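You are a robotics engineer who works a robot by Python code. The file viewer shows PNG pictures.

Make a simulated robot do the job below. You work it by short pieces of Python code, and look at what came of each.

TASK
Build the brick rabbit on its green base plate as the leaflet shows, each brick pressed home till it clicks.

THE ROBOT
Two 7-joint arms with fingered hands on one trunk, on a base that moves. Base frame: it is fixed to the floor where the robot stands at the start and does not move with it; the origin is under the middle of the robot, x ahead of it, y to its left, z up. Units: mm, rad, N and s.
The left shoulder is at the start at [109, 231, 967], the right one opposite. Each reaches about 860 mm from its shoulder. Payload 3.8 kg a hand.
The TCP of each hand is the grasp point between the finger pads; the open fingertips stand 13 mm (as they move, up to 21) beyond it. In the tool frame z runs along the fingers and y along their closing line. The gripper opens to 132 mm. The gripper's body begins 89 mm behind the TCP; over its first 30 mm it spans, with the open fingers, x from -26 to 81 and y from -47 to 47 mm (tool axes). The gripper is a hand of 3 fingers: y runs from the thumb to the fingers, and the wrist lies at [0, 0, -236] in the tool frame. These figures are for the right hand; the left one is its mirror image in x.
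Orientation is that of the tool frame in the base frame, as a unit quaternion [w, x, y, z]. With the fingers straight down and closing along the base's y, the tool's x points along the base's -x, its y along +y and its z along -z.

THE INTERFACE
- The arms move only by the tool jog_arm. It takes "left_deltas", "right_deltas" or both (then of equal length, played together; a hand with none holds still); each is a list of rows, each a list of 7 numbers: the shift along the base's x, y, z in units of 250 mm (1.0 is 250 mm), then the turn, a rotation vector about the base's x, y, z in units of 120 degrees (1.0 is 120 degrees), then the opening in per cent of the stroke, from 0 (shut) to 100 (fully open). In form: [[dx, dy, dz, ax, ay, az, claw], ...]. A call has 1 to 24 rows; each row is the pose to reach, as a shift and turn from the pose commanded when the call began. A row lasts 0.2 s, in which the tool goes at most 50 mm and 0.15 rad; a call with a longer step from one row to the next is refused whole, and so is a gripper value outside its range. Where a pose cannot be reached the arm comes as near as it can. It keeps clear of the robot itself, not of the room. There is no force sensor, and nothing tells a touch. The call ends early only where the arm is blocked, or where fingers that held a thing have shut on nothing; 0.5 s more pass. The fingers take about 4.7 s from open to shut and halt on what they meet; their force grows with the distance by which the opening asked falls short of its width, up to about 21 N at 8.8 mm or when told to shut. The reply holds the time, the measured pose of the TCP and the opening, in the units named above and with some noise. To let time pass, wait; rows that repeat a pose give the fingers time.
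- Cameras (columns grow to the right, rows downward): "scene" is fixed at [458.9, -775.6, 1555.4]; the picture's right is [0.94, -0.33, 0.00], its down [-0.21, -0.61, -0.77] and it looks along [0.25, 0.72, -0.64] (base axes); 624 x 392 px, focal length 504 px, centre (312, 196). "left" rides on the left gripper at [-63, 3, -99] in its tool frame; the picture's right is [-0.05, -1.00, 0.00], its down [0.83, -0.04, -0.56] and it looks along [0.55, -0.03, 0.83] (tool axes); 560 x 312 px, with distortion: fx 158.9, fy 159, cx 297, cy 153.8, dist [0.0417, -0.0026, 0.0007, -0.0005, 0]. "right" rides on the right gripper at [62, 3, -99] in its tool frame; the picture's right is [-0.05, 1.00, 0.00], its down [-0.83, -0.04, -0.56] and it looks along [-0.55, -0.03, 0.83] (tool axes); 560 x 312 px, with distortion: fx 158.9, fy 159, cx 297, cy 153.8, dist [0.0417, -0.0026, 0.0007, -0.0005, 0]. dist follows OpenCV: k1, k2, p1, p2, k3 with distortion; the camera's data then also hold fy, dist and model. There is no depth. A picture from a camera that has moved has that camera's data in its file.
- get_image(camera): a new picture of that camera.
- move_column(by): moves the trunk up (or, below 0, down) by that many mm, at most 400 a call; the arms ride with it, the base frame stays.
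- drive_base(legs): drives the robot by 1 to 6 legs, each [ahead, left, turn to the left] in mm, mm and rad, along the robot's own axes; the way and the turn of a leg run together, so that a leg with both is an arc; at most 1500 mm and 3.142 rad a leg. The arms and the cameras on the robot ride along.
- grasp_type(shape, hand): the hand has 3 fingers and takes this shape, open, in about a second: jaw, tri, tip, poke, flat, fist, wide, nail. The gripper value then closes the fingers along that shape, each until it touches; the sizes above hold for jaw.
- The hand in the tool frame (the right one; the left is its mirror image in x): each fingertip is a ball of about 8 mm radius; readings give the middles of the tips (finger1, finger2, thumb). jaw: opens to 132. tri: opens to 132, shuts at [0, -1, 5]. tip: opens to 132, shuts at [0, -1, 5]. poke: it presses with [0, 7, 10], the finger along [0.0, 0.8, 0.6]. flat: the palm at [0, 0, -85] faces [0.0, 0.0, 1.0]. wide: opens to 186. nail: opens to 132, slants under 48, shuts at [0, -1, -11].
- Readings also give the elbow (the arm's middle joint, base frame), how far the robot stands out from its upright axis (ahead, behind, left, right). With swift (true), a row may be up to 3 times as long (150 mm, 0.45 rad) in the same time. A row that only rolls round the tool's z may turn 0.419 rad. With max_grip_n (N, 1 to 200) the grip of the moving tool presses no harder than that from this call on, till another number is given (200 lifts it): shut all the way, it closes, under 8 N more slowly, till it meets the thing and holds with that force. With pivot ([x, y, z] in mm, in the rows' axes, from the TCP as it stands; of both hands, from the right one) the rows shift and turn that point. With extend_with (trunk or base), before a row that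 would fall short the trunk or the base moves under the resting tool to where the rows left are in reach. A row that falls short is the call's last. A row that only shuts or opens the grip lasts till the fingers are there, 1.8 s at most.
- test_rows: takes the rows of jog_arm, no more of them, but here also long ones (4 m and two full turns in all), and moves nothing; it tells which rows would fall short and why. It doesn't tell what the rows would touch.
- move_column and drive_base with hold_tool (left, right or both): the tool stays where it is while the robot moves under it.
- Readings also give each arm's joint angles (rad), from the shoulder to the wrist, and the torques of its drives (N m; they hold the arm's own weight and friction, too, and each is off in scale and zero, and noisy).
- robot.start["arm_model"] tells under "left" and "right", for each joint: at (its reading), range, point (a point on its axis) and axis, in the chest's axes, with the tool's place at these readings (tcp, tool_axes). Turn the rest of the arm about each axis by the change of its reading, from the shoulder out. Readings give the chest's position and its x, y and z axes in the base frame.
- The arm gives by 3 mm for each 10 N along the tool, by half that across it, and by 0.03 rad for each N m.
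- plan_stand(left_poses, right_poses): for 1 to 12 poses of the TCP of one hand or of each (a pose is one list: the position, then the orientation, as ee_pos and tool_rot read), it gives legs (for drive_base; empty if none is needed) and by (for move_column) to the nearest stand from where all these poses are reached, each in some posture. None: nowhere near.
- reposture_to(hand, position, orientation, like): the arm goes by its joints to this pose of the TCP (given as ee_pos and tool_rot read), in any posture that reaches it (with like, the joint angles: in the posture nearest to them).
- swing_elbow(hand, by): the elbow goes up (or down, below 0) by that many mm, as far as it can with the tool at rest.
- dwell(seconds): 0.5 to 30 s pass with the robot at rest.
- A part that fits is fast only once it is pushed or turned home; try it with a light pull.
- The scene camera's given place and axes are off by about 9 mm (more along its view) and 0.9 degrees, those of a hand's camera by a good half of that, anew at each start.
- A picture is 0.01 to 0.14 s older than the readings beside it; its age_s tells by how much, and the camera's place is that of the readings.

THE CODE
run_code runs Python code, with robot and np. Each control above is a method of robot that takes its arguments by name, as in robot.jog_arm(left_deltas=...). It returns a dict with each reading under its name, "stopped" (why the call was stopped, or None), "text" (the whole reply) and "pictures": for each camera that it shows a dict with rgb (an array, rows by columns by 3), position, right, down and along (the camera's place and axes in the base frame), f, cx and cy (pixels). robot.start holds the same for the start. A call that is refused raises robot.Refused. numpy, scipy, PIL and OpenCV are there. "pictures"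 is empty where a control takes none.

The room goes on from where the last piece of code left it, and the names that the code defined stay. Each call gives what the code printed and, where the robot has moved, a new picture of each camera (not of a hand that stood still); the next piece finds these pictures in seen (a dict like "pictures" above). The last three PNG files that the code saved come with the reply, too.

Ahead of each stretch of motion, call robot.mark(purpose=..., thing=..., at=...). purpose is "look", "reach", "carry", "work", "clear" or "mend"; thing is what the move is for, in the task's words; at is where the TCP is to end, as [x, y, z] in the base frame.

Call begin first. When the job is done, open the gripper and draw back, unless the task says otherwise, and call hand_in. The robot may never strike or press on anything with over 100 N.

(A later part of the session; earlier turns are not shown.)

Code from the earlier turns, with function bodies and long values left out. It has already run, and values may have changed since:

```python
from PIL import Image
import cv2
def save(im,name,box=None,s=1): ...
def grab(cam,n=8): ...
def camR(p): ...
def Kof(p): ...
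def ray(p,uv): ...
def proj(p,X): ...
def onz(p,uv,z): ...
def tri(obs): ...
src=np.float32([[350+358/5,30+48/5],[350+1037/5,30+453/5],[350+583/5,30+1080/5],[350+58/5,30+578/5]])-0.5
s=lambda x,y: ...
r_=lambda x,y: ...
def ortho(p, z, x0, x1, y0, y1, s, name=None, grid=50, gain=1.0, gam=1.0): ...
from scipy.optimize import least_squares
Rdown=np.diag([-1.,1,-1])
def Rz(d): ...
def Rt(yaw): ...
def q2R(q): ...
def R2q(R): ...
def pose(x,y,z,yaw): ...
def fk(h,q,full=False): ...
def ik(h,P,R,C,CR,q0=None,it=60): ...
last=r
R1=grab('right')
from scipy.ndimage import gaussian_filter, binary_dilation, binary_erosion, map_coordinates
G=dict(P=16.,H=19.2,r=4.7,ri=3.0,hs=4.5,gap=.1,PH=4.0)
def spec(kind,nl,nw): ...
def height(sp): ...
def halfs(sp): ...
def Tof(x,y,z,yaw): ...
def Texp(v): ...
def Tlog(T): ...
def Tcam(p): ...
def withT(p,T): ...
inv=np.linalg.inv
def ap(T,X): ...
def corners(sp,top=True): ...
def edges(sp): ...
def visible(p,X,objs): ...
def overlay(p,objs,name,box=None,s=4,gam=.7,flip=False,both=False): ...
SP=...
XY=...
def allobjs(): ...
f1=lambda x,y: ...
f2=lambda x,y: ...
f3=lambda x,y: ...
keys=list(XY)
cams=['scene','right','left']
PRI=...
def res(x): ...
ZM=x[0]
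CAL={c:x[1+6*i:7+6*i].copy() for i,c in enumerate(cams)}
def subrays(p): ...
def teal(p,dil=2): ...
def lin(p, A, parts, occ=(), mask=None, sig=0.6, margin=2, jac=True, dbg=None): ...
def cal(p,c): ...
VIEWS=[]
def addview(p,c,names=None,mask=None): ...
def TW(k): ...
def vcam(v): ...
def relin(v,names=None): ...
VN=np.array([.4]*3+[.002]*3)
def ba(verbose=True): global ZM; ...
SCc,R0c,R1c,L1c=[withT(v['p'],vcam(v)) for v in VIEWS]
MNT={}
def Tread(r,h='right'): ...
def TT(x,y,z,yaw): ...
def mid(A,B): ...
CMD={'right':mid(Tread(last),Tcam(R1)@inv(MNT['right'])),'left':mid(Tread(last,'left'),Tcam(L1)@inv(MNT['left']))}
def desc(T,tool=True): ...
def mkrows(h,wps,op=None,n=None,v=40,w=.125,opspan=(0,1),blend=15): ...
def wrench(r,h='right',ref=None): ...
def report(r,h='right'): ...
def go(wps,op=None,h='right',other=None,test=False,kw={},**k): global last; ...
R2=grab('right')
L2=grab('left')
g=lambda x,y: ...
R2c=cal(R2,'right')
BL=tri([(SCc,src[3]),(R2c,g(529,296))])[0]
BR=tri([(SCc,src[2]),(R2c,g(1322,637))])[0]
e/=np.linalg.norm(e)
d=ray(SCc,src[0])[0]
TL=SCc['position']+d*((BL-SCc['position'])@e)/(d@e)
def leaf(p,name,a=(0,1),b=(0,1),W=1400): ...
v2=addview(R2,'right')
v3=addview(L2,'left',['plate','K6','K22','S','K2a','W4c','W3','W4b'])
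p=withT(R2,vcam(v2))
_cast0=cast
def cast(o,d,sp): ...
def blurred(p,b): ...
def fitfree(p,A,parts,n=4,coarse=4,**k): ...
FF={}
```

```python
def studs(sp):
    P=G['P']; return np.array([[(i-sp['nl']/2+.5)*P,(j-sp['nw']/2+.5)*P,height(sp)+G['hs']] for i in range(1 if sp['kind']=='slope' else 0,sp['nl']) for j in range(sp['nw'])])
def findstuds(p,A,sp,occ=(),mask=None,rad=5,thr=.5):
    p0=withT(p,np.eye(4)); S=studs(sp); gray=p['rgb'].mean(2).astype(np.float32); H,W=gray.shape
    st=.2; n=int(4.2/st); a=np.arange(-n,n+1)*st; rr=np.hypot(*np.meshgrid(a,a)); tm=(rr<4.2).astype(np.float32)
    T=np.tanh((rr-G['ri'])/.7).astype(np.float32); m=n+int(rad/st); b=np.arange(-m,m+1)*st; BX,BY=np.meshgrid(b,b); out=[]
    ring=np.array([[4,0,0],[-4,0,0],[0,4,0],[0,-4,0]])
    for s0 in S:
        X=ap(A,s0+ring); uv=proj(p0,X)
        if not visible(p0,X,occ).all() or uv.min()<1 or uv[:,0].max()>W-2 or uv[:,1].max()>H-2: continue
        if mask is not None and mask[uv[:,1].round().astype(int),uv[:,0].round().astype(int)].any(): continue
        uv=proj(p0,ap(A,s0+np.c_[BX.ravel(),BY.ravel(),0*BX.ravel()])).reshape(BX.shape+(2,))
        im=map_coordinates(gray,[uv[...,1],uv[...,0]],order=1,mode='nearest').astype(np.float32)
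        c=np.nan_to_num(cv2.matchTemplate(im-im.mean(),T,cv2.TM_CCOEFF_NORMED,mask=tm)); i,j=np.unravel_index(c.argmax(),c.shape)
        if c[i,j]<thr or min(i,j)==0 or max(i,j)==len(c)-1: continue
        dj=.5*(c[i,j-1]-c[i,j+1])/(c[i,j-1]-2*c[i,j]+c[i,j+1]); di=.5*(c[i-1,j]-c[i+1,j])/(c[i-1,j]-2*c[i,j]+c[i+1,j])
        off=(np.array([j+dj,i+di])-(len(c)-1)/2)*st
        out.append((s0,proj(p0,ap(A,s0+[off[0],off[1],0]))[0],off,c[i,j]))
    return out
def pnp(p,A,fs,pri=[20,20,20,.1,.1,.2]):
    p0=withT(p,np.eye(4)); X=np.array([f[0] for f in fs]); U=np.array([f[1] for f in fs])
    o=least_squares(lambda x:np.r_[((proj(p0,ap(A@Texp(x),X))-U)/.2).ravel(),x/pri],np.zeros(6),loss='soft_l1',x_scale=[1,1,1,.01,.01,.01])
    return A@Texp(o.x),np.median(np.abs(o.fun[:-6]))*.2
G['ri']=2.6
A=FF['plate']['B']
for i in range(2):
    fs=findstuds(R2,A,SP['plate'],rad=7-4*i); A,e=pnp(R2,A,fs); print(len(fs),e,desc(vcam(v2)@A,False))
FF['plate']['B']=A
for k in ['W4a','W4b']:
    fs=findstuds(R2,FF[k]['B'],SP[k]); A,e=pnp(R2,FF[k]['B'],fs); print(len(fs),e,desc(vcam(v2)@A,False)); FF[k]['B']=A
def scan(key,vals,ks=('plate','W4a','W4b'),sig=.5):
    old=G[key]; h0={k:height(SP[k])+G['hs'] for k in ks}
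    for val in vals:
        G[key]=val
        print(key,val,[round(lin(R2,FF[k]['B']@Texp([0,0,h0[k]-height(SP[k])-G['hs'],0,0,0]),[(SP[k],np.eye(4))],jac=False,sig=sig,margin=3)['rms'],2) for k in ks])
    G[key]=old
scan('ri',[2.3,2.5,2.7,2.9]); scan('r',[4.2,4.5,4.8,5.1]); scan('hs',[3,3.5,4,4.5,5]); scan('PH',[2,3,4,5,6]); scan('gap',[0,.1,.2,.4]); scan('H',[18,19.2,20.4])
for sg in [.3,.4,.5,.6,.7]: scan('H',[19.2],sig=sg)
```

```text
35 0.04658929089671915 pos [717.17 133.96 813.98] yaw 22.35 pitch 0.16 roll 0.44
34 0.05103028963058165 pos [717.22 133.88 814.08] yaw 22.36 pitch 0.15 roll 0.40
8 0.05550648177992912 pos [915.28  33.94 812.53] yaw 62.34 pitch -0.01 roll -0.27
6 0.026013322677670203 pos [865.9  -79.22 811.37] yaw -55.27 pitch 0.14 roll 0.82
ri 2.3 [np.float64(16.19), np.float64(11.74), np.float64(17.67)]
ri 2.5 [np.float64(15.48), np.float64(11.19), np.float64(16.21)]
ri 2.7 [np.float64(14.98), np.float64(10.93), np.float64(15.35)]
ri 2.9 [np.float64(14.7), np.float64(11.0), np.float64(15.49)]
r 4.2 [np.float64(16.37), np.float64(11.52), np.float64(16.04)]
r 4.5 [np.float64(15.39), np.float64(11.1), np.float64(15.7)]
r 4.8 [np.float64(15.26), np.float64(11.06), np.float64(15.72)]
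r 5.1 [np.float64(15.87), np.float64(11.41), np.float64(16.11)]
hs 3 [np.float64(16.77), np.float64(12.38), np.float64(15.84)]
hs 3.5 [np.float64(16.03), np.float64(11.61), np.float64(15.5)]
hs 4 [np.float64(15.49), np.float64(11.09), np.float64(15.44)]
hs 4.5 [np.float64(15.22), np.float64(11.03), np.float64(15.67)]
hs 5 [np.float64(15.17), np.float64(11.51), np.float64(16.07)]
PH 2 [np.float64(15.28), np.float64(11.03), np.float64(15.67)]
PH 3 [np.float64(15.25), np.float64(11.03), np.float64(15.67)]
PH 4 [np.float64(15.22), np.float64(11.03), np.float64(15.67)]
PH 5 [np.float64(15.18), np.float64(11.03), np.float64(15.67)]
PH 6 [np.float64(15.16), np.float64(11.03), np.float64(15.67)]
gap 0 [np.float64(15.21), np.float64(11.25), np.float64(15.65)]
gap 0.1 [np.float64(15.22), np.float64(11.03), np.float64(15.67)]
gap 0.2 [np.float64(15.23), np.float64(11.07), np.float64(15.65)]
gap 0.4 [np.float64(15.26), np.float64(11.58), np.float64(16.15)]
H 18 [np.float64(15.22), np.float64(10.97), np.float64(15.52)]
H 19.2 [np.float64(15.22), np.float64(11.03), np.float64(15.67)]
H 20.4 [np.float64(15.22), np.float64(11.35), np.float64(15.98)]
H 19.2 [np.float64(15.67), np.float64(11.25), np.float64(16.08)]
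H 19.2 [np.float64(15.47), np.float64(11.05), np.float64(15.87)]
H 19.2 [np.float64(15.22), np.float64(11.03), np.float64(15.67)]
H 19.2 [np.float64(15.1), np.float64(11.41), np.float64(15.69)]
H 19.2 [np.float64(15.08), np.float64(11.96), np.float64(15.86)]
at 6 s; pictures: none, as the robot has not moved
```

```python
G.update(ri=2.8,hs=4.4,PH=6.4)
def studobs(p,A,sp,occ=(),mask=None,rad=6,thr=.6):
    for rd in (rad,2.5):
        fs=findstuds(p,A,sp,occ,mask,rad=rd,thr=thr)
        if len(fs)<2: return None
        A,e=pnp(p,A,fs,[10,10,3,.015,.015,.1])
    X=np.array([f[0] for f in fs]); U=np.array([f[1] for f in fs]); err=np.linalg.norm(proj(withT(p,np.eye(4)),ap(A,X))-U,axis=1); ok=err<.45
    return dict(A=A,X=X[ok],U=U[ok],e=e,n=int(ok.sum()))
def relin(v,names=None):
    Ti=inv(vcam(v)); v.setdefault('pts',{})
    for k in names or v['names']:
        A=Ti@TW(k); occ=[(SP[j],Ti@TW(j)) for j in v['names'] if j!=k]+[(sp,Ti@T) for sp,T in v.get('occ',[])]
        v['obs'].pop(k,None); v['pts'].pop(k,None)
        if A[2,3]<10: continue
        if A[2,3]/v['p']['f']<1.9 and k[0]!='E':
            so=studobs(v['p'],A,SP[k],occ,v['mask'])
            if so and so['n']>=4: v['pts'][k]=so; continue
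            if so and so['n']>=2: A=so['A']
        o=lin(v['p'],A,[(SP[k],np.eye(4))],occ,v['mask'],sig=.4 if v['c']=='scene' else .5)
        if o and o['frac']>.55 and inside(v['p'],A,SP[k]): o['B']=o['A']@Texp(o['d']*1.3); v['obs'][k]=o
def inside(p,A,sp):
    uv=proj(withT(p,np.eye(4)),ap(A,corners(sp))); H,W=p['rgb'].shape[:2]
    return ((uv>=0).all(1)&(uv[:,0]<W)&(uv[:,1]<H)).sum()>=6
def ba(verbose=True,ssc=1e-5,show=99):
    global ZM
    nk=len(keys)
    def res(x):
        out=[x[1+6*i:7+6*i]/PRI[c] for i,c in enumerate(cams)]; sc=1+x[-1]; out.append([x[-1]/ssc,x[-2]/(ssc*100)])
        Ts={k:Tof(x[19+3*j],x[20+3*j],x[0]+x[-2]*(k=='plate'),x[21+3*j]) for j,k in enumerate(keys)}
        for n,v in enumerate(VIEWS):
            e=x[19+3*nk+6*n:25+3*nk+6*n]; i=cams.index(v['c']); out.append(e/VN)
            Ti=inv(Tcam(v['p'])@Texp(e)@Texp(x[1+6*i:7+6*i])); p0=withT(v['p'],np.eye(4))
            for k,o in v['obs'].items():
                A=Ti@Ts[k]; A[:3,3]/=sc
                r=o['L']@Tlog(inv(o['B'])@A); out.append(r/(1+r@r/12)**.25)
            for k,o in v.get('pts',{}).items():
                out.append((proj(p0,ap(Ti@Ts[k],o['X']*sc))-o['U']).ravel()/(.12*max(1,o['n']/8)**.25))
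        out.append((x[19:19+3*nk]-x0[19:19+3*nk])/50); out.append([(x[0]-ZPRI[0])/ZPRI[1]])
        return np.concatenate(out)
    x0=np.r_[ZM,np.ravel([CAL[c] for c in cams]),np.ravel([XY[k] for k in keys]),np.ravel([v['e'] for v in VIEWS]),0,0]
    o=least_squares(res,x0,x_scale='jac',max_nfev=8,ftol=1e-4); x=o.x
    ZM=x[0]
    for i,c in enumerate(cams): CAL[c]=x[1+6*i:7+6*i].copy()
    for j,k in enumerate(keys): XY[k]=x[19+3*j:22+3*j].copy()
    for n,v in enumerate(VIEWS): v['e']=x[19+3*nk+6*n:25+3*nk+6*n].copy()
    sd=np.sqrt(np.diag(inv(o.jac.T@o.jac))); u=np.array([1,1,1,1e3,1e3,1e3])
    print('rms %.2f ZM %.2f+-%.2f'%(np.sqrt(np.mean(o.fun**2)),ZM,sd[0]),'dPH,scale%',x[-2:]*[1,100],sd[-2:]*[1,100])
    if verbose:
        for i,c in enumerate(cams): print(c,(CAL[c]*u).round(2),(sd[1+6*i:7+6*i]*u).round(2))
        print('right cam in tool',(MNT['right']@Texp(CAL['right']))[:3,3])
        print({k:XY[k].round(1).tolist() for k in keys})
        for v in VIEWS[-show:]: print(v['c'],(v['e']*u).round(2),{k:round(float(np.linalg.norm(o['L']@Tlog(inv(o['B'])@inv(vcam(v))@TW(k)))),1) for k,o in v['obs'].items()},{k:(o['n'],round(float(np.sqrt(np.mean((proj(withT(v['p'],vcam(v)),ap(TW(k),o['X']))-o['U'])**2))),2)) for k,o in v.get('pts',{}).items()})
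for it in range(3):
    for v in VIEWS: relin(v)
    ba(it==2,ssc=.02)
```

```text
Traceback (most recent call last):
  File "code19", line 56, in <module>
    ba(it==2,ssc=.02)
    ~~^^^^^^^^^^^^^^^
  File "code19", line 42, in ba
    o=least_squares(res,x0,x_scale='jac',max_nfev=8,ftol=1e-4); x=o.x
  File "code19", line 39, in res
    out.append((x[19:19+3*nk]-x0[19:19+3*nk])/50); out.append([(x[0]-ZPRI[0])/ZPRI[1]])
                                                                     ^^^^
NameError: name 'ZPRI' is not defined
at 6 s; pictures: none, as the robot has not moved
```

```python
ZPRI=(810,30)
for it in range(3):
    if it: 
        for v in VIEWS: relin(v)
    ba(it==2,ssc=.02)
ba()
```

```text
rms 0.86 ZM 811.63+-3.33 dPH,scale% [-0.028 -0.454] [0.15  0.185]
rms 0.76 ZM 811.60+-3.32 dPH,scale% [-0.208 -0.005] [0.12  0.183]
rms 0.75 ZM 811.75+-3.32 dPH,scale% [-0.154 -0.018] [0.118 0.184]
scene [-1.62  0.19  1.21  7.07  1.47  4.4 ] [2.71 2.71 3.12 2.08 2.69 2.5 ]
right [ 4.76 -0.67  6.37  4.46  7.6   1.9 ] [1.   2.01 2.85 1.31 1.58 2.16]
left [-0.96  4.83 -0.21 -3.49  3.89  0.28] [0.53 1.88 2.77 1.57 2.06 2.36]
right cam in tool [ 59.076   7.595 -92.925]
{'plate': [715.8, 133.1, 22.6], 'W4a': [914.1, 34.7, 62.6], 'W4b': [864.7, -79.1, -55.1], 'W4c': [780.9, -156.3, -77.7], 'W4d': [946.3, -365.2, -35.4], 'W3': [720.8, -225.6, -82.7], 'W6': [708.7, -341.5, 75.5], 'K8': [912.7, -219.3, -84.6], 'K6': [593.8, 147.4, 87.7], 'K2a': [849.7, 31.0, 42.6], 'K2b': [838.7, -402.5, -22.2], 'K22': [659.8, 282.1, 4.6], 'S': [732.7, 279.7, -10.6], 'Ea': [938.4, -112.7, -72.3], 'Eb': [858.3, -262.8, 5.3]}
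scene [-0.01  0.    0.    0.2   0.04  0.12] {'plate': 1.0, 'W4a': 1.6, 'W4b': 0.4, 'W4c': 1.8, 'K8': 1.4, 'K6': 2.9, 'K2a': 1.5, 'K2b': 1.4, 'K22': 1.8, 'S': 2.3, 'Ea': 1.1, 'Eb': 2.3} {'W4d': (7, 0.16), 'W3': (6, 0.15), 'W6': (12, 0.16)}
right [-0.01  0.1   0.14 -0.73  0.57  1.16] {'plate': 1.2, 'W4a': 2.0, 'W4b': 1.2, 'W4c': 1.4, 'W4d': 1.9, 'W3': 1.6, 'W6': 1.6, 'K8': 1.9, 'K6': 1.5, 'K2a': 2.6, 'K2b': 2.1, 'Ea': 1.2, 'Eb': 1.5} {}
right [ 0.27 -0.   -0.33 -0.45  1.27  0.5 ] {'plate': 2.5, 'W4a': 1.3, 'W4b': 1.4, 'W4c': 0.7, 'W4d': 1.7, 'W3': 1.8, 'W6': 3.3, 'K8': 2.1, 'K6': 1.9, 'K2a': 1.6, 'K2b': 1.3, 'Ea': 2.3, 'Eb': 2.4} {}
left [ 0.   -0.05  0.15 -1.54 -1.21  1.65] {'plate': 2.5, 'W4c': 1.9, 'W3': 0.8, 'W6': 2.0, 'K6': 3.2, 'K2a': 3.8, 'K22': 4.4, 'S': 2.8} {}
right [-0.22 -0.11  0.21  1.54 -1.22 -1.51] {'K2a': 2.5, 'S': 1.1, 'Ea': 4.8} {'plate': (34, 0.15), 'W4a': (8, 0.07), 'W4b': (6, 0.05)}
left [-0.01  0.1  -0.15  1.26  1.53 -1.63] {'plate': 3.0, 'K6': 3.0, 'K22': 2.7, 'S': 3.3, 'K2a': 1.0, 'W4c': 1.0, 'W3': 2.6, 'W4b': 1.8} {}
rms 0.76 ZM 811.66+-3.30 dPH,scale% [-0. -0.] [0.001 0.001]
scene [-1.54  0.37  0.96  7.15  1.44  4.54] [2.61 2.66 2.28 2.08 2.68 2.49]
right [ 4.65 -0.66  6.34  4.7   7.67  2.09] [0.56 2.01 2.85 1.3  1.58 2.15]
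left [-0.9   4.85 -0.27 -3.46  3.73  0.29] [0.52 1.88 2.76 1.56 2.06 2.36]
right cam in tool [ 59.088   7.482 -92.954]
{'plate': [715.9, 133.1, 22.6], 'W4a': [914.2, 34.6, 62.6], 'W4b': [864.7, -79.2, -55.1], 'W4c': [780.9, -156.4, -77.7], 'W4d': [946.3, -365.4, -35.4], 'W3': [720.7, -225.8, -82.7], 'W6': [708.7, -341.6, 75.5], 'K8': [912.7, -219.5, -84.6], 'K6': [593.8, 147.3, 87.7], 'K2a': [849.7, 30.9, 42.6], 'K2b': [838.6, -402.7, -22.2], 'K22': [659.9, 282.0, 4.6], 'S': [732.7, 279.7, -10.6], 'Ea': [938.4, -112.9, -72.3], 'Eb': [858.3, -263.0, 5.3]}
scene [-0.01  0.    0.    0.2   0.04  0.13] {'plate': 1.0, 'W4a': 1.5, 'W4b': 0.6, 'W4c': 1.9, 'K8': 1.1, 'K6': 2.9, 'K2a': 1.4, 'K2b': 1.4, 'K22': 1.7, 'S': 2.4, 'Ea': 1.1, 'Eb': 2.1} {'W4d': (7, 0.16), 'W3': (6, 0.15), 'W6': (12, 0.17)}
right [-0.02  0.1   0.12 -0.83  0.56  1.16] {'plate': 1.2, 'W4a': 2.0, 'W4b': 1.2, 'W4c': 1.4, 'W4d': 1.8, 'W3': 1.6, 'W6': 1.6, 'K8': 1.9, 'K6': 1.4, 'K2a': 2.7, 'K2b': 2.0, 'Ea': 1.2, 'Eb': 1.4} {}
right [ 0.28 -0.01 -0.33 -0.57  1.23  0.46] {'plate': 2.5, 'W4a': 1.3, 'W4b': 1.5, 'W4c': 0.7, 'W4d': 1.7, 'W3': 1.8, 'W6': 3.2, 'K8': 2.1, 'K6': 1.6, 'K2a': 1.6, 'K2b': 1.4, 'Ea': 2.3, 'Eb': 2.4} {}
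left [ 0.01 -0.05  0.14 -1.6  -1.22  1.62] {'plate': 2.3, 'W4c': 2.0, 'W3': 0.9, 'W6': 1.8, 'K6': 3.1, 'K2a': 3.9, 'K22': 4.7, 'S': 2.7} {}
right [-0.22 -0.09  0.24  1.78 -1.16 -1.46] {'K2a': 2.6, 'S': 1.4, 'Ea': 4.7} {'plate': (34, 0.1), 'W4a': (8, 0.07), 'W4b': (6, 0.05)}
left [-0.02  0.1  -0.14  1.32  1.53 -1.59] {'plate': 2.8, 'K6': 2.9, 'K22': 2.5, 'S': 3.4, 'K2a': 1.0, 'W4c': 1.0, 'W3': 2.7, 'W4b': 1.8} {}
at 6 s; pictures: none, as the robot has not moved
```

```python
def toolcam(p,h='right'): return withT(p,MNT[h]@Texp(CAL[h]))
def ballpts(p,c,r,th):
    d=np.array(c)-p['position']; L=np.linalg.norm(d); d/=L; a=np.array([0,1.,0]); a-=d*(a@d); a/=np.linalg.norm(a); b=np.cross(d,a)
    return proj(p,c+r*L/np.sqrt(L*L-r*r)*(np.outer(np.cos(th),a)+np.outer(np.sin(th),b)))
def drawballs(p,tips,name,box=(130,90,440,200),s=5):
    q=toolcam(p); im=np.array(Image.fromarray((255*(p['rgb']/255)**.7).astype(np.uint8)).crop(box).resize(((box[2]-box[0])*s,(box[3]-box[1])*s),Image.BICUBIC))
    for c in tips:
        for u,v in (ballpts(q,c,8,np.linspace(0,6.28,50))+.5-box[:2])*s-.5: cv2.circle(im,(int(u*16),int(v*16)),12,(255,40,0),-1,cv2.LINE_AA,4)
    save(im,name)
TIP1=robot.start['right_fingertips']; TIP2=last['right_fingertips']
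drawballs(R1,TIP1,'a.png'); drawballs(R2,TIP2,'b.png')
```

```text
at 6 s; pictures: a.png, b.png
```

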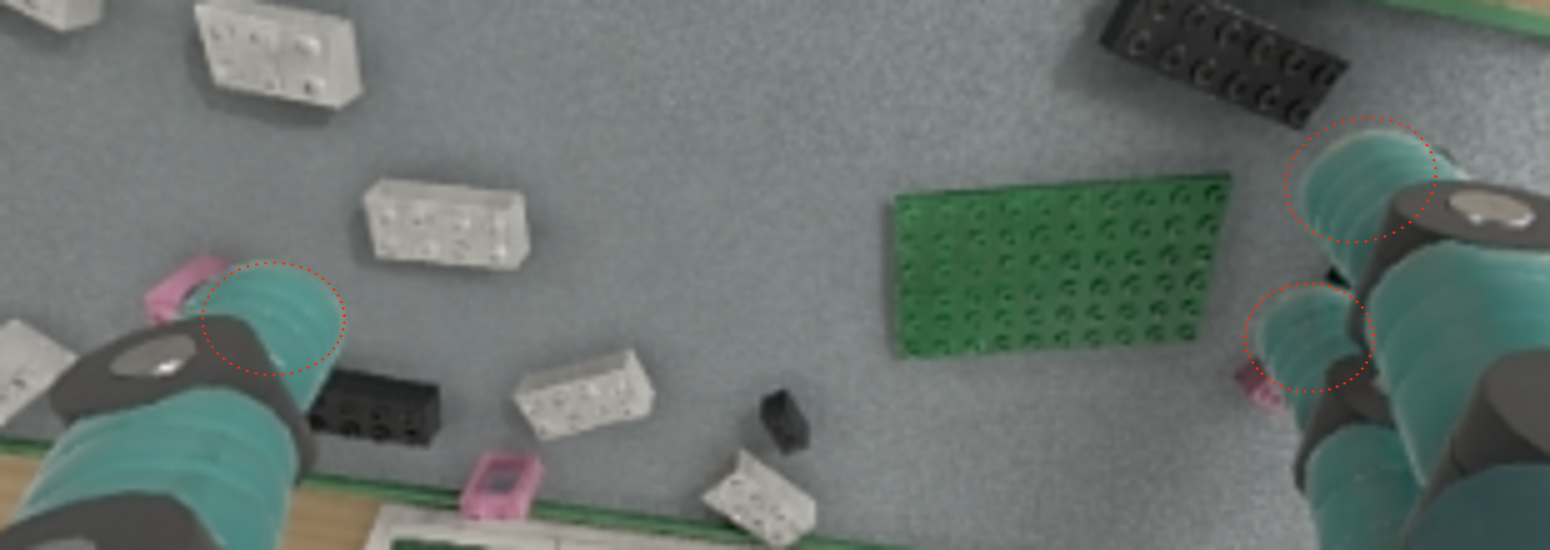

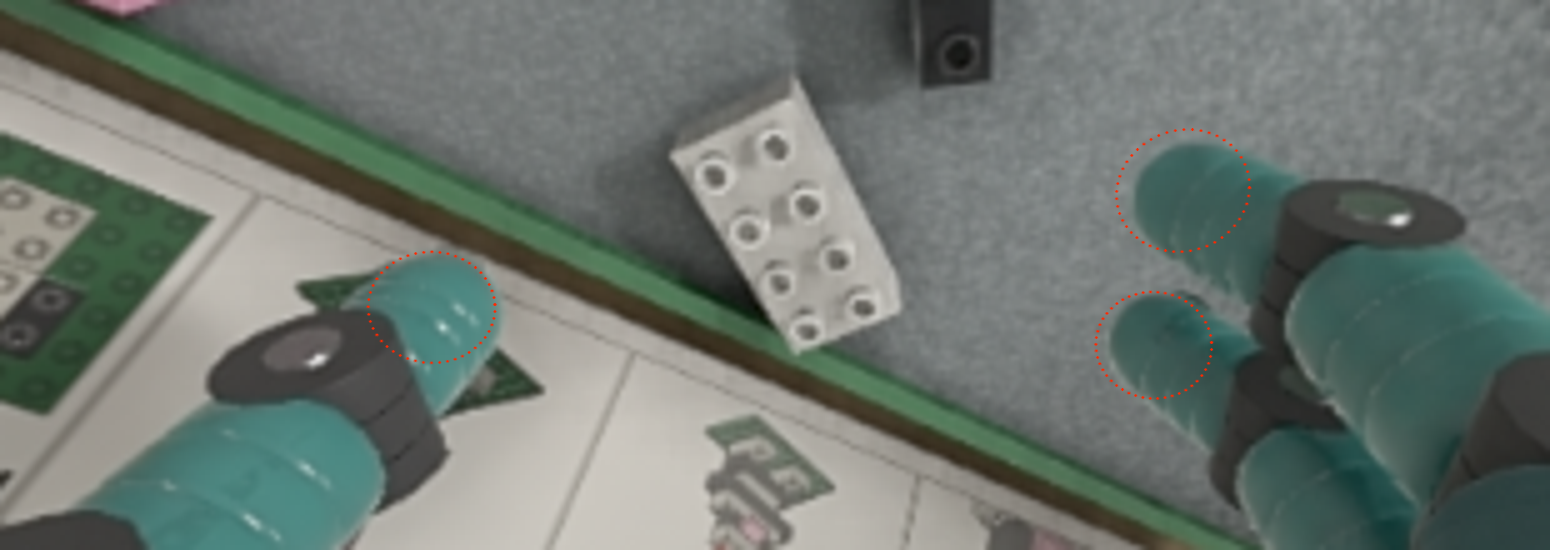

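```python
TIPOBS=[]
def tipedges(p,tips):
    q=toolcam(p); im=p['rgb']; te=gaussian_filter(im[...,1]-im[...,0],.5)
    for i,c in enumerate(tips):
        c0=proj(q,c)[0]
        for a in np.radians(np.linspace(-100,5,8) if i==2 else np.linspace(-85,-195,8)):
            rr=np.arange(6,18,.1); P=c0+np.outer(rr,[np.cos(a),np.sin(a)]); f=map_coordinates(te,[P[:,1],P[:,0]],order=3)
            j=np.gradient(f).argmin(); TIPOBS.append((np.array(c),i==2,ray(withT(p,np.eye(4)),P[j])[0]))
tipedges(R1,TIP1); tipedges(R2,TIP2)
def tipres(x,calr):
    T=MNT['right']@Texp(np.r_[x[:3],calr]); out=[]
    for c,th,d in TIPOBS: out.append(np.linalg.norm(np.cross(c-T[:3,3],T[:3,:3]@d))-x[3]*(1.1 if th else 1))
    return np.array(out)
o=least_squares(tipres,np.r_[CAL['right'][:3],7.5],args=(CAL['right'][3:],),loss='soft_l1',f_scale=.3)
print(o.x,o.fun.std(),np.sqrt(np.diag(inv(o.jac.T@o.jac)))*.5,(MNT['right']@Texp(np.r_[o.x[:3],0,0,0]))[:3,3])
for rr in [7,7.5,8]:
    o2=least_squares(lambda x:tipres(np.r_[x,rr],CAL['right'][3:]),CAL['right'][:3],loss='soft_l1',f_scale=.3); print(rr,o2.x,o2.fun.std(),(MNT['right']@Texp(np.r_[o2.x[:3],0,0,0]))[:3,3])
print(o.fun.reshape(-1,8))
```

```text
[ 3.714 -1.134  6.982  7.064] 0.4951814854379346 [0.206 0.524 1.028 0.491] [ 59.174   6.553 -92.164]
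7 [ 3.72  -1.071  6.863] 0.49568714899133676 [ 59.188   6.56  -92.297]
7.5 [ 3.682 -1.578  7.8  ] 0.5015430433740992 [ 59.091   6.517 -91.237]
8 [ 3.67  -2.093  8.746] 0.526112310358561 [ 58.994   6.499 -90.164]
[[-0.981 -1.182 -1.252 -1.158 -0.83  -0.157 -0.043  0.328]
 [ 0.355  0.155  0.156  0.098  0.368  0.391  0.182  0.24 ]
 [ 0.306  0.118 -0.068 -0.234 -0.479 -0.526 -0.558 -0.527]
 [-0.501 -0.504 -0.385 -0.466 -0.403 -0.247 -0.167  0.065]
 [ 0.751  0.785  0.853  0.6    0.354  0.284 -0.096 -0.345]
 [ 0.138  0.111  0.231  0.22   0.111  0.176  0.162  0.372]]
at 6 s; pictures: none, as the robot has not moved
```

```python
# fold fingertip result in as prior
PRI0={'right':np.array([3.7,-1.1,7.0,0,0,0])}
import inspect
_PRIr=PRI['right'].copy()
class _P:
    __array_priority__=1000
    __array_ufunc__=None
    def __init__(s,m,sd): s.m=m; s.sd=sd
    def __rtruediv__(s,x): return (x-s.m)/s.sd
PRI['right']=_P(PRI0['right'],np.array([.4,.7,.9,.007,.007,.007]))
ba(show=1)
q=toolcam(R2)
for n,uv,x in [('f1 dist',(404.5,131),20),('f1 mid',(464.5,174),22),('th dist',(190,159),9),('th mid',(122,213),11),('open f1 dist',(428,131),20),('open f1 mid',(463,174),22),('open th dist',(160,160.5),9),('open th mid',(135,207),11)]:
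    d=ray(q,uv)[0]; print(n,(q['position']+d*(x-q['position'][0])/d[0]).round(1))
x,y,a=XY['W4a']
go(TT(x,y,ZM+50,a),50)
R3=grab('right')
```

```text
rms 0.76 ZM 810.78+-0.87 dPH,scale% [-0.  0.] [0.001 0.001]
scene [-1.02  1.23  1.33  7.17  1.27  4.4 ] [1.78 1.12 0.85 2.08 2.38 2.28]
right [ 4.04 -1.08  7.14  4.67  7.91  1.92] [0.33 0.63 0.83 1.29 1.37 1.72]
left [-0.72  4.58  0.63 -3.25  3.76  0.12] [0.48 0.66 0.82 1.56 1.77 1.97]
right cam in tool [ 59.022   6.87  -92.061]
{'plate': [716.1, 132.7, 22.6], 'W4a': [914.4, 34.3, 62.7], 'W4b': [865.0, -79.5, -55.1], 'W4c': [781.1, -156.8, -77.7], 'W4d': [946.6, -365.7, -35.4], 'W3': [721.0, -226.1, -82.7], 'W6': [709.0, -342.0, 75.5], 'K8': [913.0, -219.8, -84.6], 'K6': [594.0, 146.9, 87.7], 'K2a': [850.0, 30.6, 42.6], 'K2b': [839.0, -403.0, -22.2], 'K22': [660.0, 281.7, 4.6], 'S': [732.8, 279.4, -10.6], 'Ea': [938.7, -113.2, -72.3], 'Eb': [858.6, -263.3, 5.3]}
left [-0.13  0.18 -0.09  1.05  1.19 -1.68] {'plate': 2.8, 'K6': 2.8, 'K22': 2.5, 'S': 3.5, 'K2a': 1.0, 'W4c': 1.0, 'W3': 2.8, 'W4b': 1.8} {}
f1 dist [ 20.   61.2 -16.2]
f1 mid [ 22.   58.8 -52. ]
th dist [  9.  -55.8 -16.6]
th mid [ 11.  -58.8 -52.9]
open f1 dist [ 20.   71.7 -17.6]
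open f1 mid [ 22.   58.4 -52. ]
open th dist [  9.  -72.3 -16.7]
open th mid [ 11.  -56.3 -50.6]
t 8.0 stopped None | pos [915.7  35.2 860.4] yaw 62.93 pitch 0.00 roll 0.00 | off [ 1.3  0.9 -0.4] w 50.2 [[11.4, 31.6, 5.1], [-11.9, 32.3, 5.0], [0.5, -33.8, 4.0]]
at 8 s; pictures: scene, right
```

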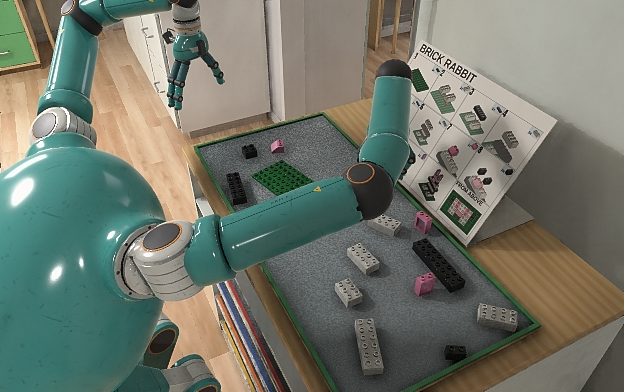

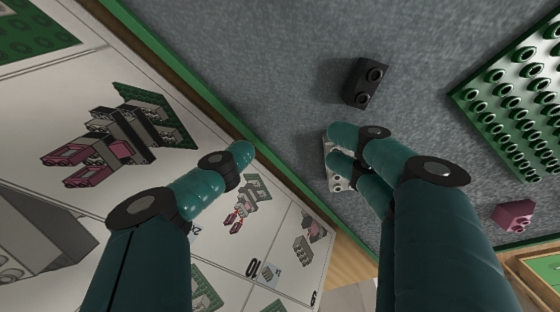

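```python
print(last['text'])
print({a:b for a,b in R3.items() if a!='rgb'})
overlay(cal(R3,'right'),allobjs(),'r.png',s=2.7)
L3=grab('left'); overlay(cal(L3,'left'),allobjs(),'l.png',(200,150,400,312),6)
```

```text
clock: 8.0
left_ee_pos: [565.2, 354.8, 971.1]
left_tool_rot: [-0.002, 0.882, -0.472, 0.0]
left_gripper_width: 132.0
left_shape: jaw
left_fingertips: [[-12.4, 74.3, 5.0], [12.0, 73.7, 5.4], [0.3, -74.6, 3.8]]
left_joint angles: [2.731, 1.456, -1.461, 1.941, -0.974, 1.831, 1.342]
left_joint torques: [10.29, -1.02, 4.8, -3.01, -0.04, 0.12, -0.07]
left_elbow: [342.2, 532.2, 1112.3]
right_ee_pos: [915.7, 35.2, 860.4]
right_tool_rot: [0.0, -0.522, 0.853, 0.0]
right_gripper_width: 50.2
right_shape: jaw
right_fingertips: [[11.4, 31.6, 5.1], [-11.9, 32.3, 5.0], [0.5, -33.8, 4.0]]
right_joint angles: [2.309, 1.072, -1.356, 1.223, 1.761, -1.745, -1.606]
right_joint torques: [15.11, 2.58, 5.46, -0.54, 0.06, -0.04, 0.03]
right_elbow: [745.6, -206.8, 1039.9]
right joints allow a turn about the tool's z of: [4.712, -1.396]
trunk travel left (down, up): [-247.0, 234.0]
robot x, y, heading: [246.7, -3.0, 0.382]
stands out: [691.0, 298.0, 525.0, 445.0]
chest position: [305.1, 22.0, 954.0]
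chest axes: [[0.7572, 0.301, -0.5797], [-0.3693, 0.9293, 0.0], [0.5387, 0.2141, 0.8148]]
{'position': array([884.4, -20.3, 959.1]), 'right': array([-0.866,  0.5  , -0.   ]), 'down': array([0.416, 0.72 , 0.555]), 'along': array([ 0.278,  0.48 , -0.832]), 'f': 158.9, 'cx': 297.0, 'cy': 153.8, 'fy': 159.0, 'dist': array([ 0.042, -0.003,  0.001, -0.001,  0.   ]), 'model': 'radial', 'age_s': 0.02}
at 8 s; pictures: r.png, l.png
```

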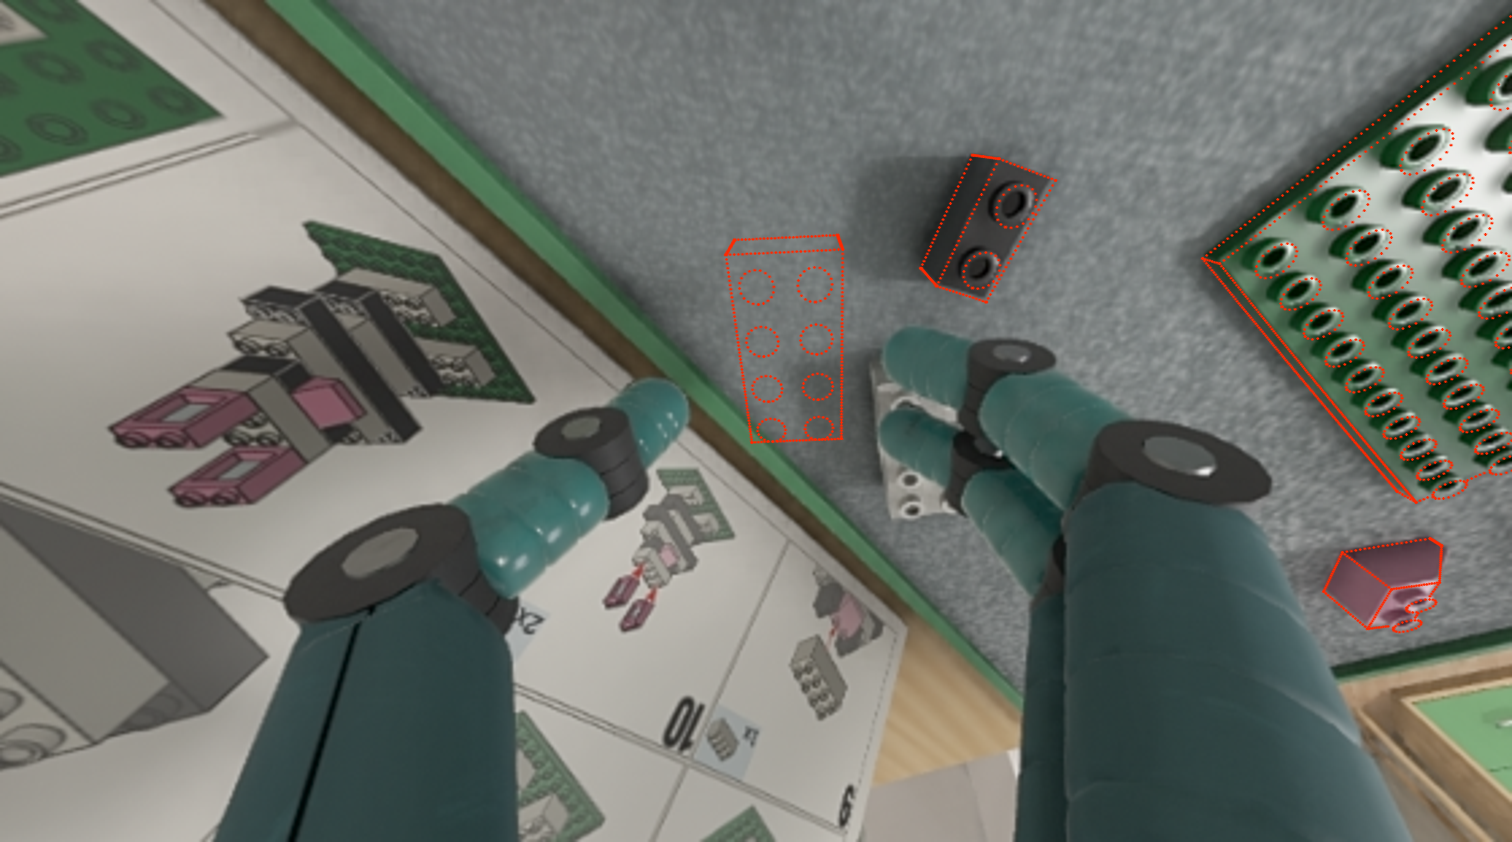

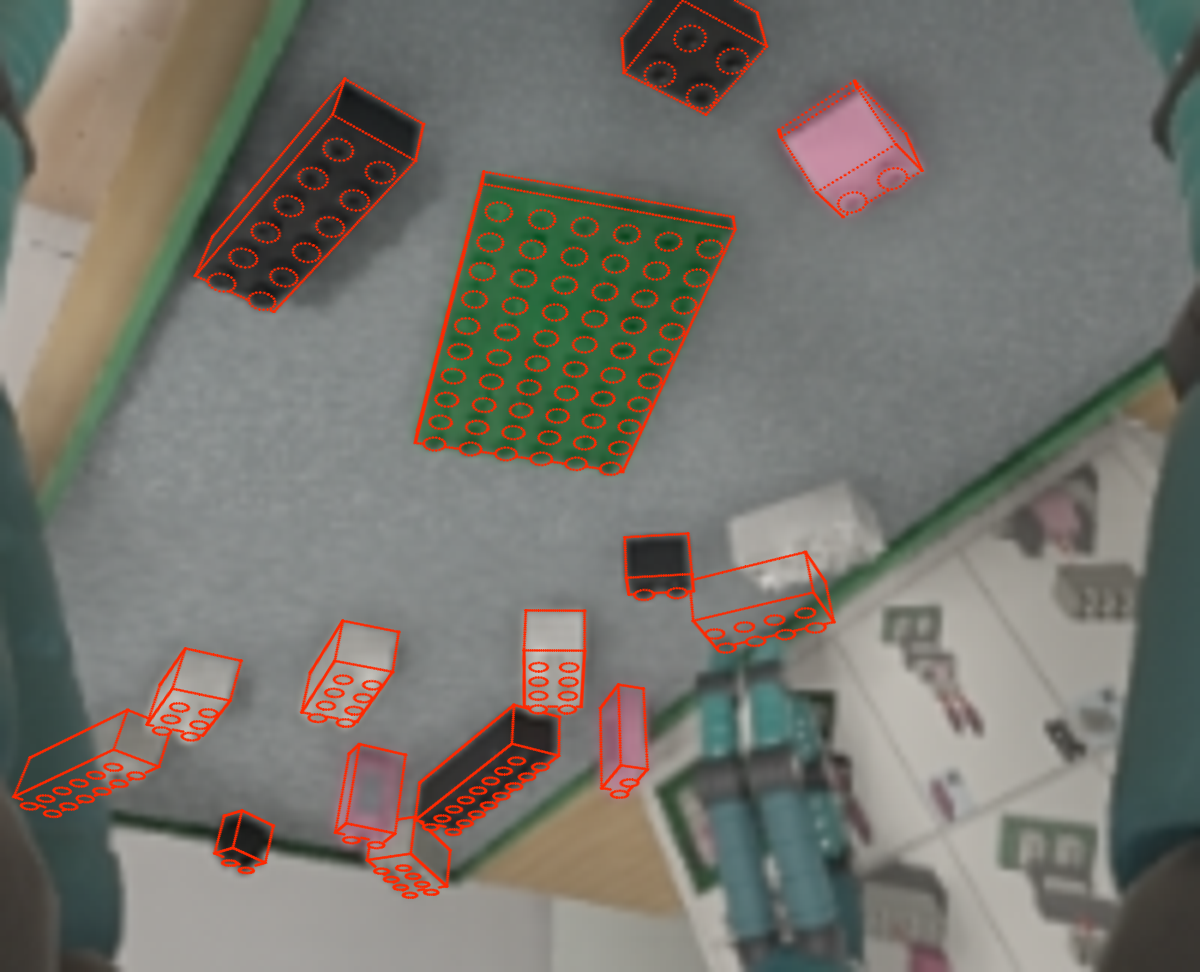

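```python
v4=addview(R3,'right',['plate','K2a','S']); 
for i in range(2): relin(v4); ba(i==1,show=2)
L3c=withT(L3,vcam(v3)); X=onz(L3c,[200+806/6-.5,150+538/6-.5],ZM+11)[0]; print(X)
def planar(obs,x0,z=None):
    # obs: list of (Tcam, lin result)
    f=lambda x:np.concatenate([o['L']@Tlog(inv(o['A']@Texp(o['d']))@inv(Tc)@Tof(x[0],x[1],ZM if z is None else z,x[2])) for Tc,o in obs])
    return least_squares(f,x0).x
xn=np.array([X[0],X[1],60.])
for i in range(8):
    T=Tof(xn[0],xn[1],ZM,xn[2])
    obs=[(Tc,lin(p,inv(Tc)@T,[(SP['W4a'],np.eye(4))],mask=teal(p),sig=.5)) for p,Tc in [(L3,vcam(v3))]]
    xn=planar(obs,xn); print(xn,obs[0][1]['rms'])
overlay(withT(R3,vcam(v4)),[(SP['W4a'],Tof(xn[0],xn[1],ZM,xn[2]))],'r.png',(290,100,400,210),6,both=True)
leaf_=None
save(255*(R3['rgb'][::-1,::-1]/200)**.7,'leaf.png',(340,100,540,250),6)
```

```text
rms 0.78 ZM 810.97+-0.86 dPH,scale% [-0.  0.] [0.001 0.001]
rms 0.78 ZM 810.97+-0.86 dPH,scale% [-0.  0.] [0.001 0.001]
scene [-0.    0.76  1.53  7.13  0.75  3.87] [1.72 1.09 0.82 2.08 2.35 2.26]
right [ 4.2  -0.81  7.44  2.94  8.37  2.28] [0.31 0.61 0.81 1.12 1.25 1.6 ]
left [-0.73  4.61  0.42 -3.1   4.43 -0.54] [0.47 0.65 0.8  1.56 1.74 1.93]
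right cam in tool [ 58.626   7.011 -91.957]
{'plate': [716.6, 132.9, 22.7], 'W4a': [915.0, 34.7, 62.7], 'W4b': [865.6, -79.1, -55.1], 'W4c': [781.8, -156.5, -77.6], 'W4d': [947.5, -365.3, -35.4], 'W3': [721.8, -225.8, -82.7], 'W6': [709.8, -341.7, 75.6], 'K8': [913.7, -219.4, -84.6], 'K6': [594.4, 147.1, 87.8], 'K2a': [850.5, 30.9, 42.7], 'K2b': [839.9, -402.6, -22.2], 'K22': [660.3, 281.9, 4.6], 'S': [733.2, 279.7, -10.5], 'Ea': [939.4, -112.7, -72.2], 'Eb': [859.3, -263.0, 5.4]}
left [-0.07  0.27 -0.02  0.83  1.37 -1.67] {'plate': 2.7, 'K6': 3.0, 'K22': 2.5, 'S': 3.4, 'K2a': 1.1, 'W4c': 1.0, 'W3': 2.8, 'W4b': 1.9} {}
right [ 0.6  -0.21  0.2  -2.9   0.33  3.09] {'K2a': 5.5, 'S': 2.8} {'plate': (23, 0.11)}
[890.736  95.243 821.969]
[891.162  94.737  64.681] 13.273563734360005
[891.319  94.464  67.988] 11.188809533012577
[891.386  94.348  69.71 ] 9.94110745598335
[891.399  94.419  71.592] 9.497345915129959
[891.245  94.638  71.573] 9.351266708271917
[891.034  94.761  71.727] 9.3011383941236
[890.898  94.867  71.877] 9.265672938961501
[890.887  94.847  72.205] 9.278308362536595
at 8 s; pictures: r.png, leaf.png
```

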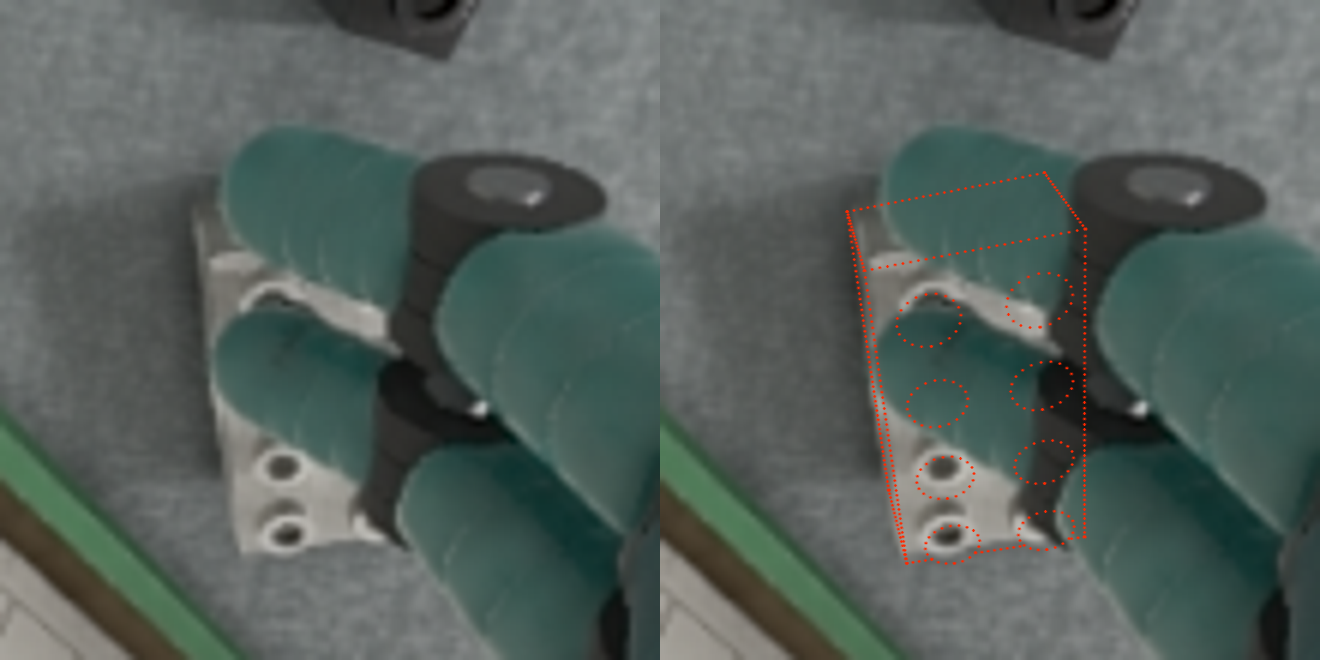

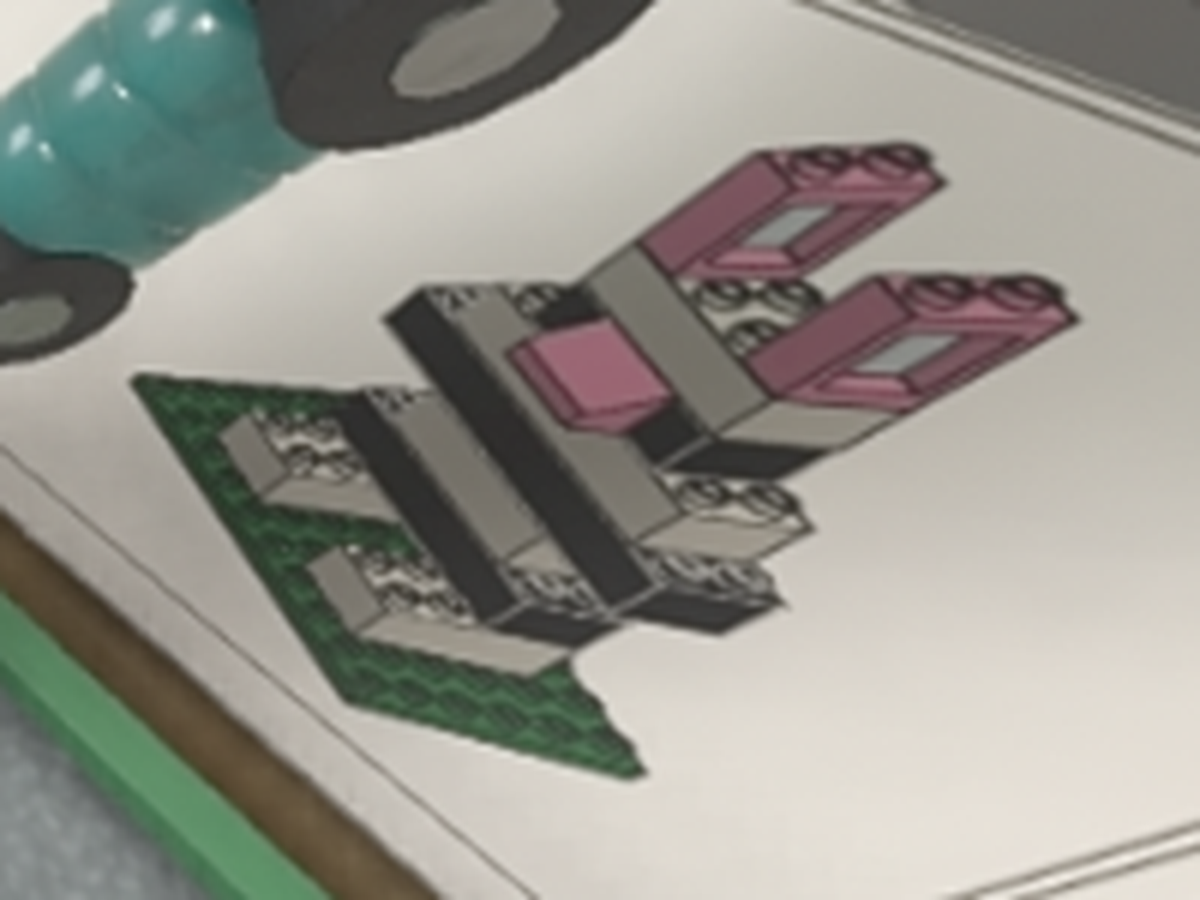

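```python
def snap(n=6):
    p=grab('right',n); T=mid(Tcam(p),Tread(last)@MNT['right']); return withT(p,T)
robot.mark(purpose='reach',thing='white 2x4 brick (first foot)',at=[890,93,830])
go(TT(889.8,93,ZM+45,71),48)
R4=snap()
SP['W4e']=SP['W4a']; XY['W4e']=np.array([890,93,71.]); keys.append('W4e')
v5=addview(R4,'right',['plate','K2a','W4e','S'])
for i in range(2): relin(v5); ba(i==1,show=3)
print(desc(vcam(v5)@inv(MNT['right']@Texp(CAL['right']))))
overlay(withT(R4,vcam(v5)),[(SP[k],TW(k)) for k in v5['names']],'r.png',s=2.7)
```

```text
t 8.9 stopped None | pos [890.3  93.5 856.6] yaw 71.20 pitch 0.25 roll 0.04 | off [0.5 0.5 0.6] w 48.6 [[11.4, 31.6, 5.1], [-11.9, 32.3, 5.0], [-0.4, -32.6, 3.9]]
rms 0.77 ZM 810.76+-0.85 dPH,scale% [-0.  0.] [0.001 0.001]
rms 0.77 ZM 810.76+-0.85 dPH,scale% [-0.  0.] [0.001 0.001]
scene [0.73 0.77 1.79 7.09 0.51 3.7 ] [1.7  1.08 0.81 2.08 2.35 2.25]
right [ 4.2  -0.41  7.85  2.4   8.2   1.59] [0.29 0.6  0.8  1.   1.17 1.53]
left [-0.61  4.51  0.63 -2.88  4.84 -0.73] [0.46 0.65 0.79 1.56 1.73 1.93]
right cam in tool [ 58.067   6.983 -91.838]
{'plate': [717.0, 132.9, 22.7], 'W4a': [915.5, 34.8, 62.7], 'W4b': [866.2, -79.1, -55.0], 'W4c': [782.4, -156.5, -77.6], 'W4d': [948.1, -365.2, -35.4], 'W3': [722.3, -225.8, -82.6], 'W6': [710.4, -341.7, 75.6], 'K8': [914.3, -219.3, -84.6], 'K6': [594.8, 147.0, 87.8], 'K2a': [850.9, 30.9, 42.7], 'K2b': [840.5, -402.6, -22.2], 'K22': [660.7, 281.9, 4.6], 'S': [733.6, 279.7, -10.5], 'Ea': [939.9, -112.6, -72.2], 'Eb': [859.9, -262.9, 5.4], 'W4e': [890.6, 93.7, 70.9]}
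left [-0.04  0.4   0.06  0.46  1.43 -1.65] {'plate': 2.6, 'K6': 3.1, 'K22': 2.5, 'S': 3.3, 'K2a': 1.1, 'W4c': 1.0, 'W3': 2.7, 'W4b': 1.9} {}
right [ 0.25 -0.46  0.07 -2.51  0.34  3.26] {'K2a': 5.7, 'S': 2.7} {'plate': (23, 0.11)}
right [ 0.72  0.65  0.15 -2.21 -0.54 -1.38] {} {'plate': (34, 0.1), 'W4e': (8, 0.11)}
pos [889.71  94.2  856.25] yaw 71.20 pitch 0.12 roll -0.09
at 9 s; pictures: scene, right, r.png
```

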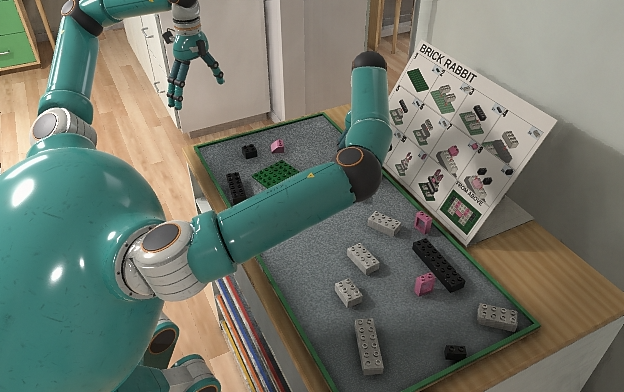

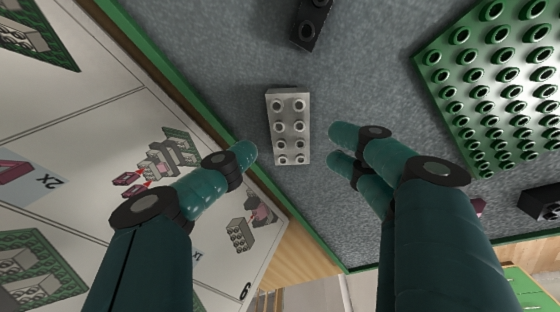

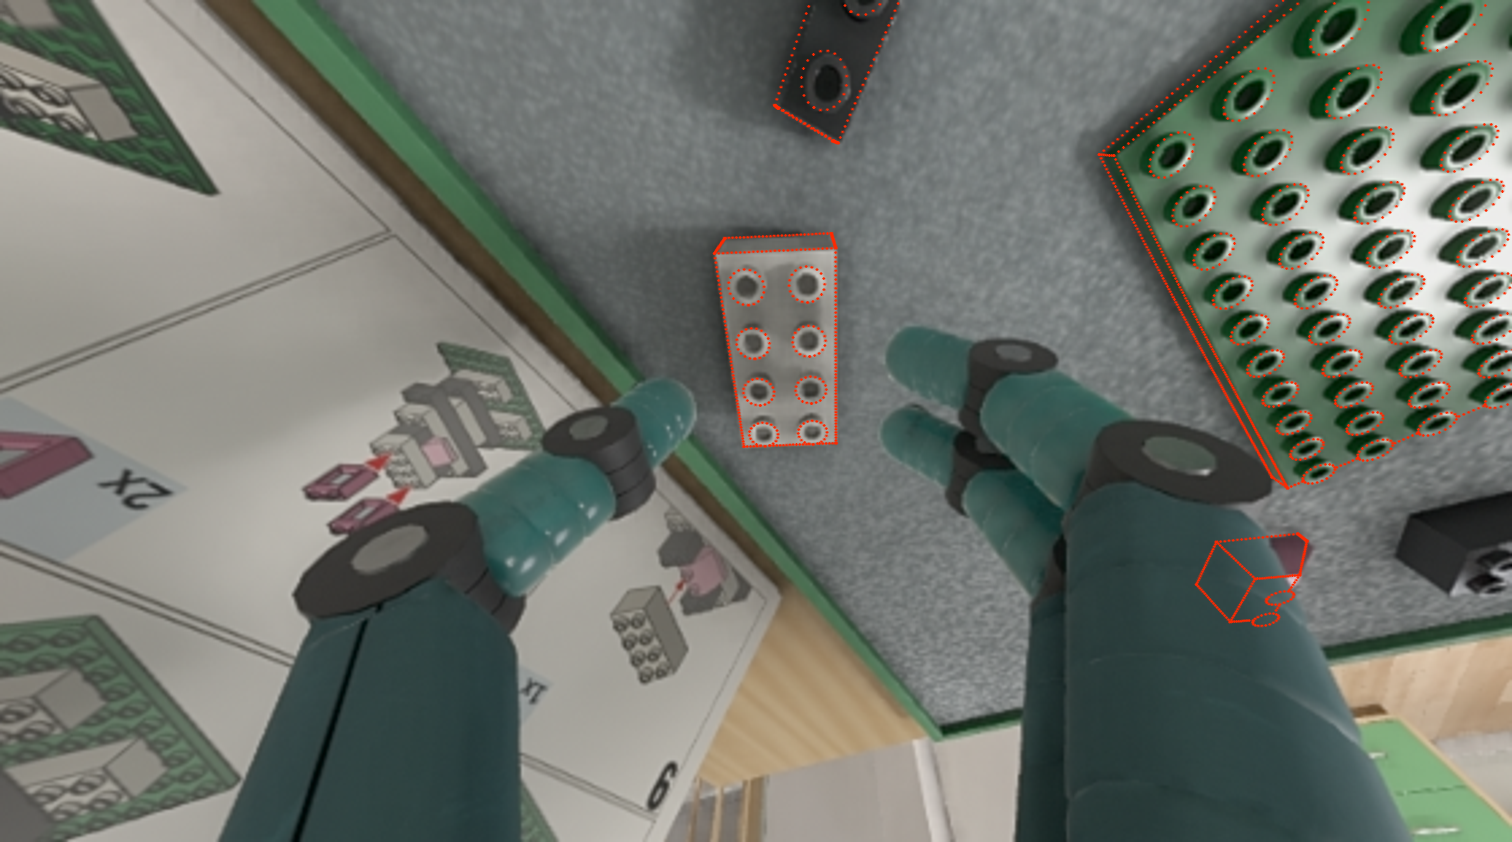

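```python
def vtool(v): return vcam(v)@inv(MNT['right']@Texp(CAL['right']))
def grip(op,**kw): return go(CMD['right'],op,n=1,kw=kw)
go(TT(890.4,92.9,ZM+19,70.8),n=3)
grip(20)
R5=snap()
CT=lambda: MNT['right']@Texp(CAL['right'])
so=studobs(R5,inv(Tcam(cal(R5,'right')))@TW('W4e'),SP['W4e'])
fs=findstuds(R5,so['A'],SP['W4e'],rad=2); A,e=pnp(R5,so['A'],fs); print(len(fs),e,desc(Tcam(cal(R5,'right'))@A,False))
FL=np.eye(4); FL[:3,:3]=Rdown
print('in hand',desc(FL@CT()@A,False))
save(255*(R5['rgb']/255)**.7,'r.png',(210,70,400,210),6)
```

```text
t 9.9 stopped None | pos [891.   93.4 830.4] yaw 71.04 pitch 0.13 roll -0.19 | off [0.6 0.5 0.6] w 48.6 [[11.4, 31.6, 5.1], [-11.9, 32.3, 5.0], [-0.4, -32.6, 3.9]]
t 11.0 stopped None | pos [890.8  93.5 830.3] yaw 71.04 pitch 0.23 roll -0.12 | off [0.4 0.6 0.5] w 30.0 [[12.7, 21.9, 4.8], [-12.4, 22.3, 4.8], [0.0, -20.7, 3.8]]
8 0.054386905337509006 pos [889.35  93.79 811.25] yaw 70.88 pitch 0.23 roll -1.41
in hand pos [  0.51   1.13 -19.65] yaw -0.20 pitch 0.07 roll -1.39
at 11 s; pictures: scene, right, r.png
```

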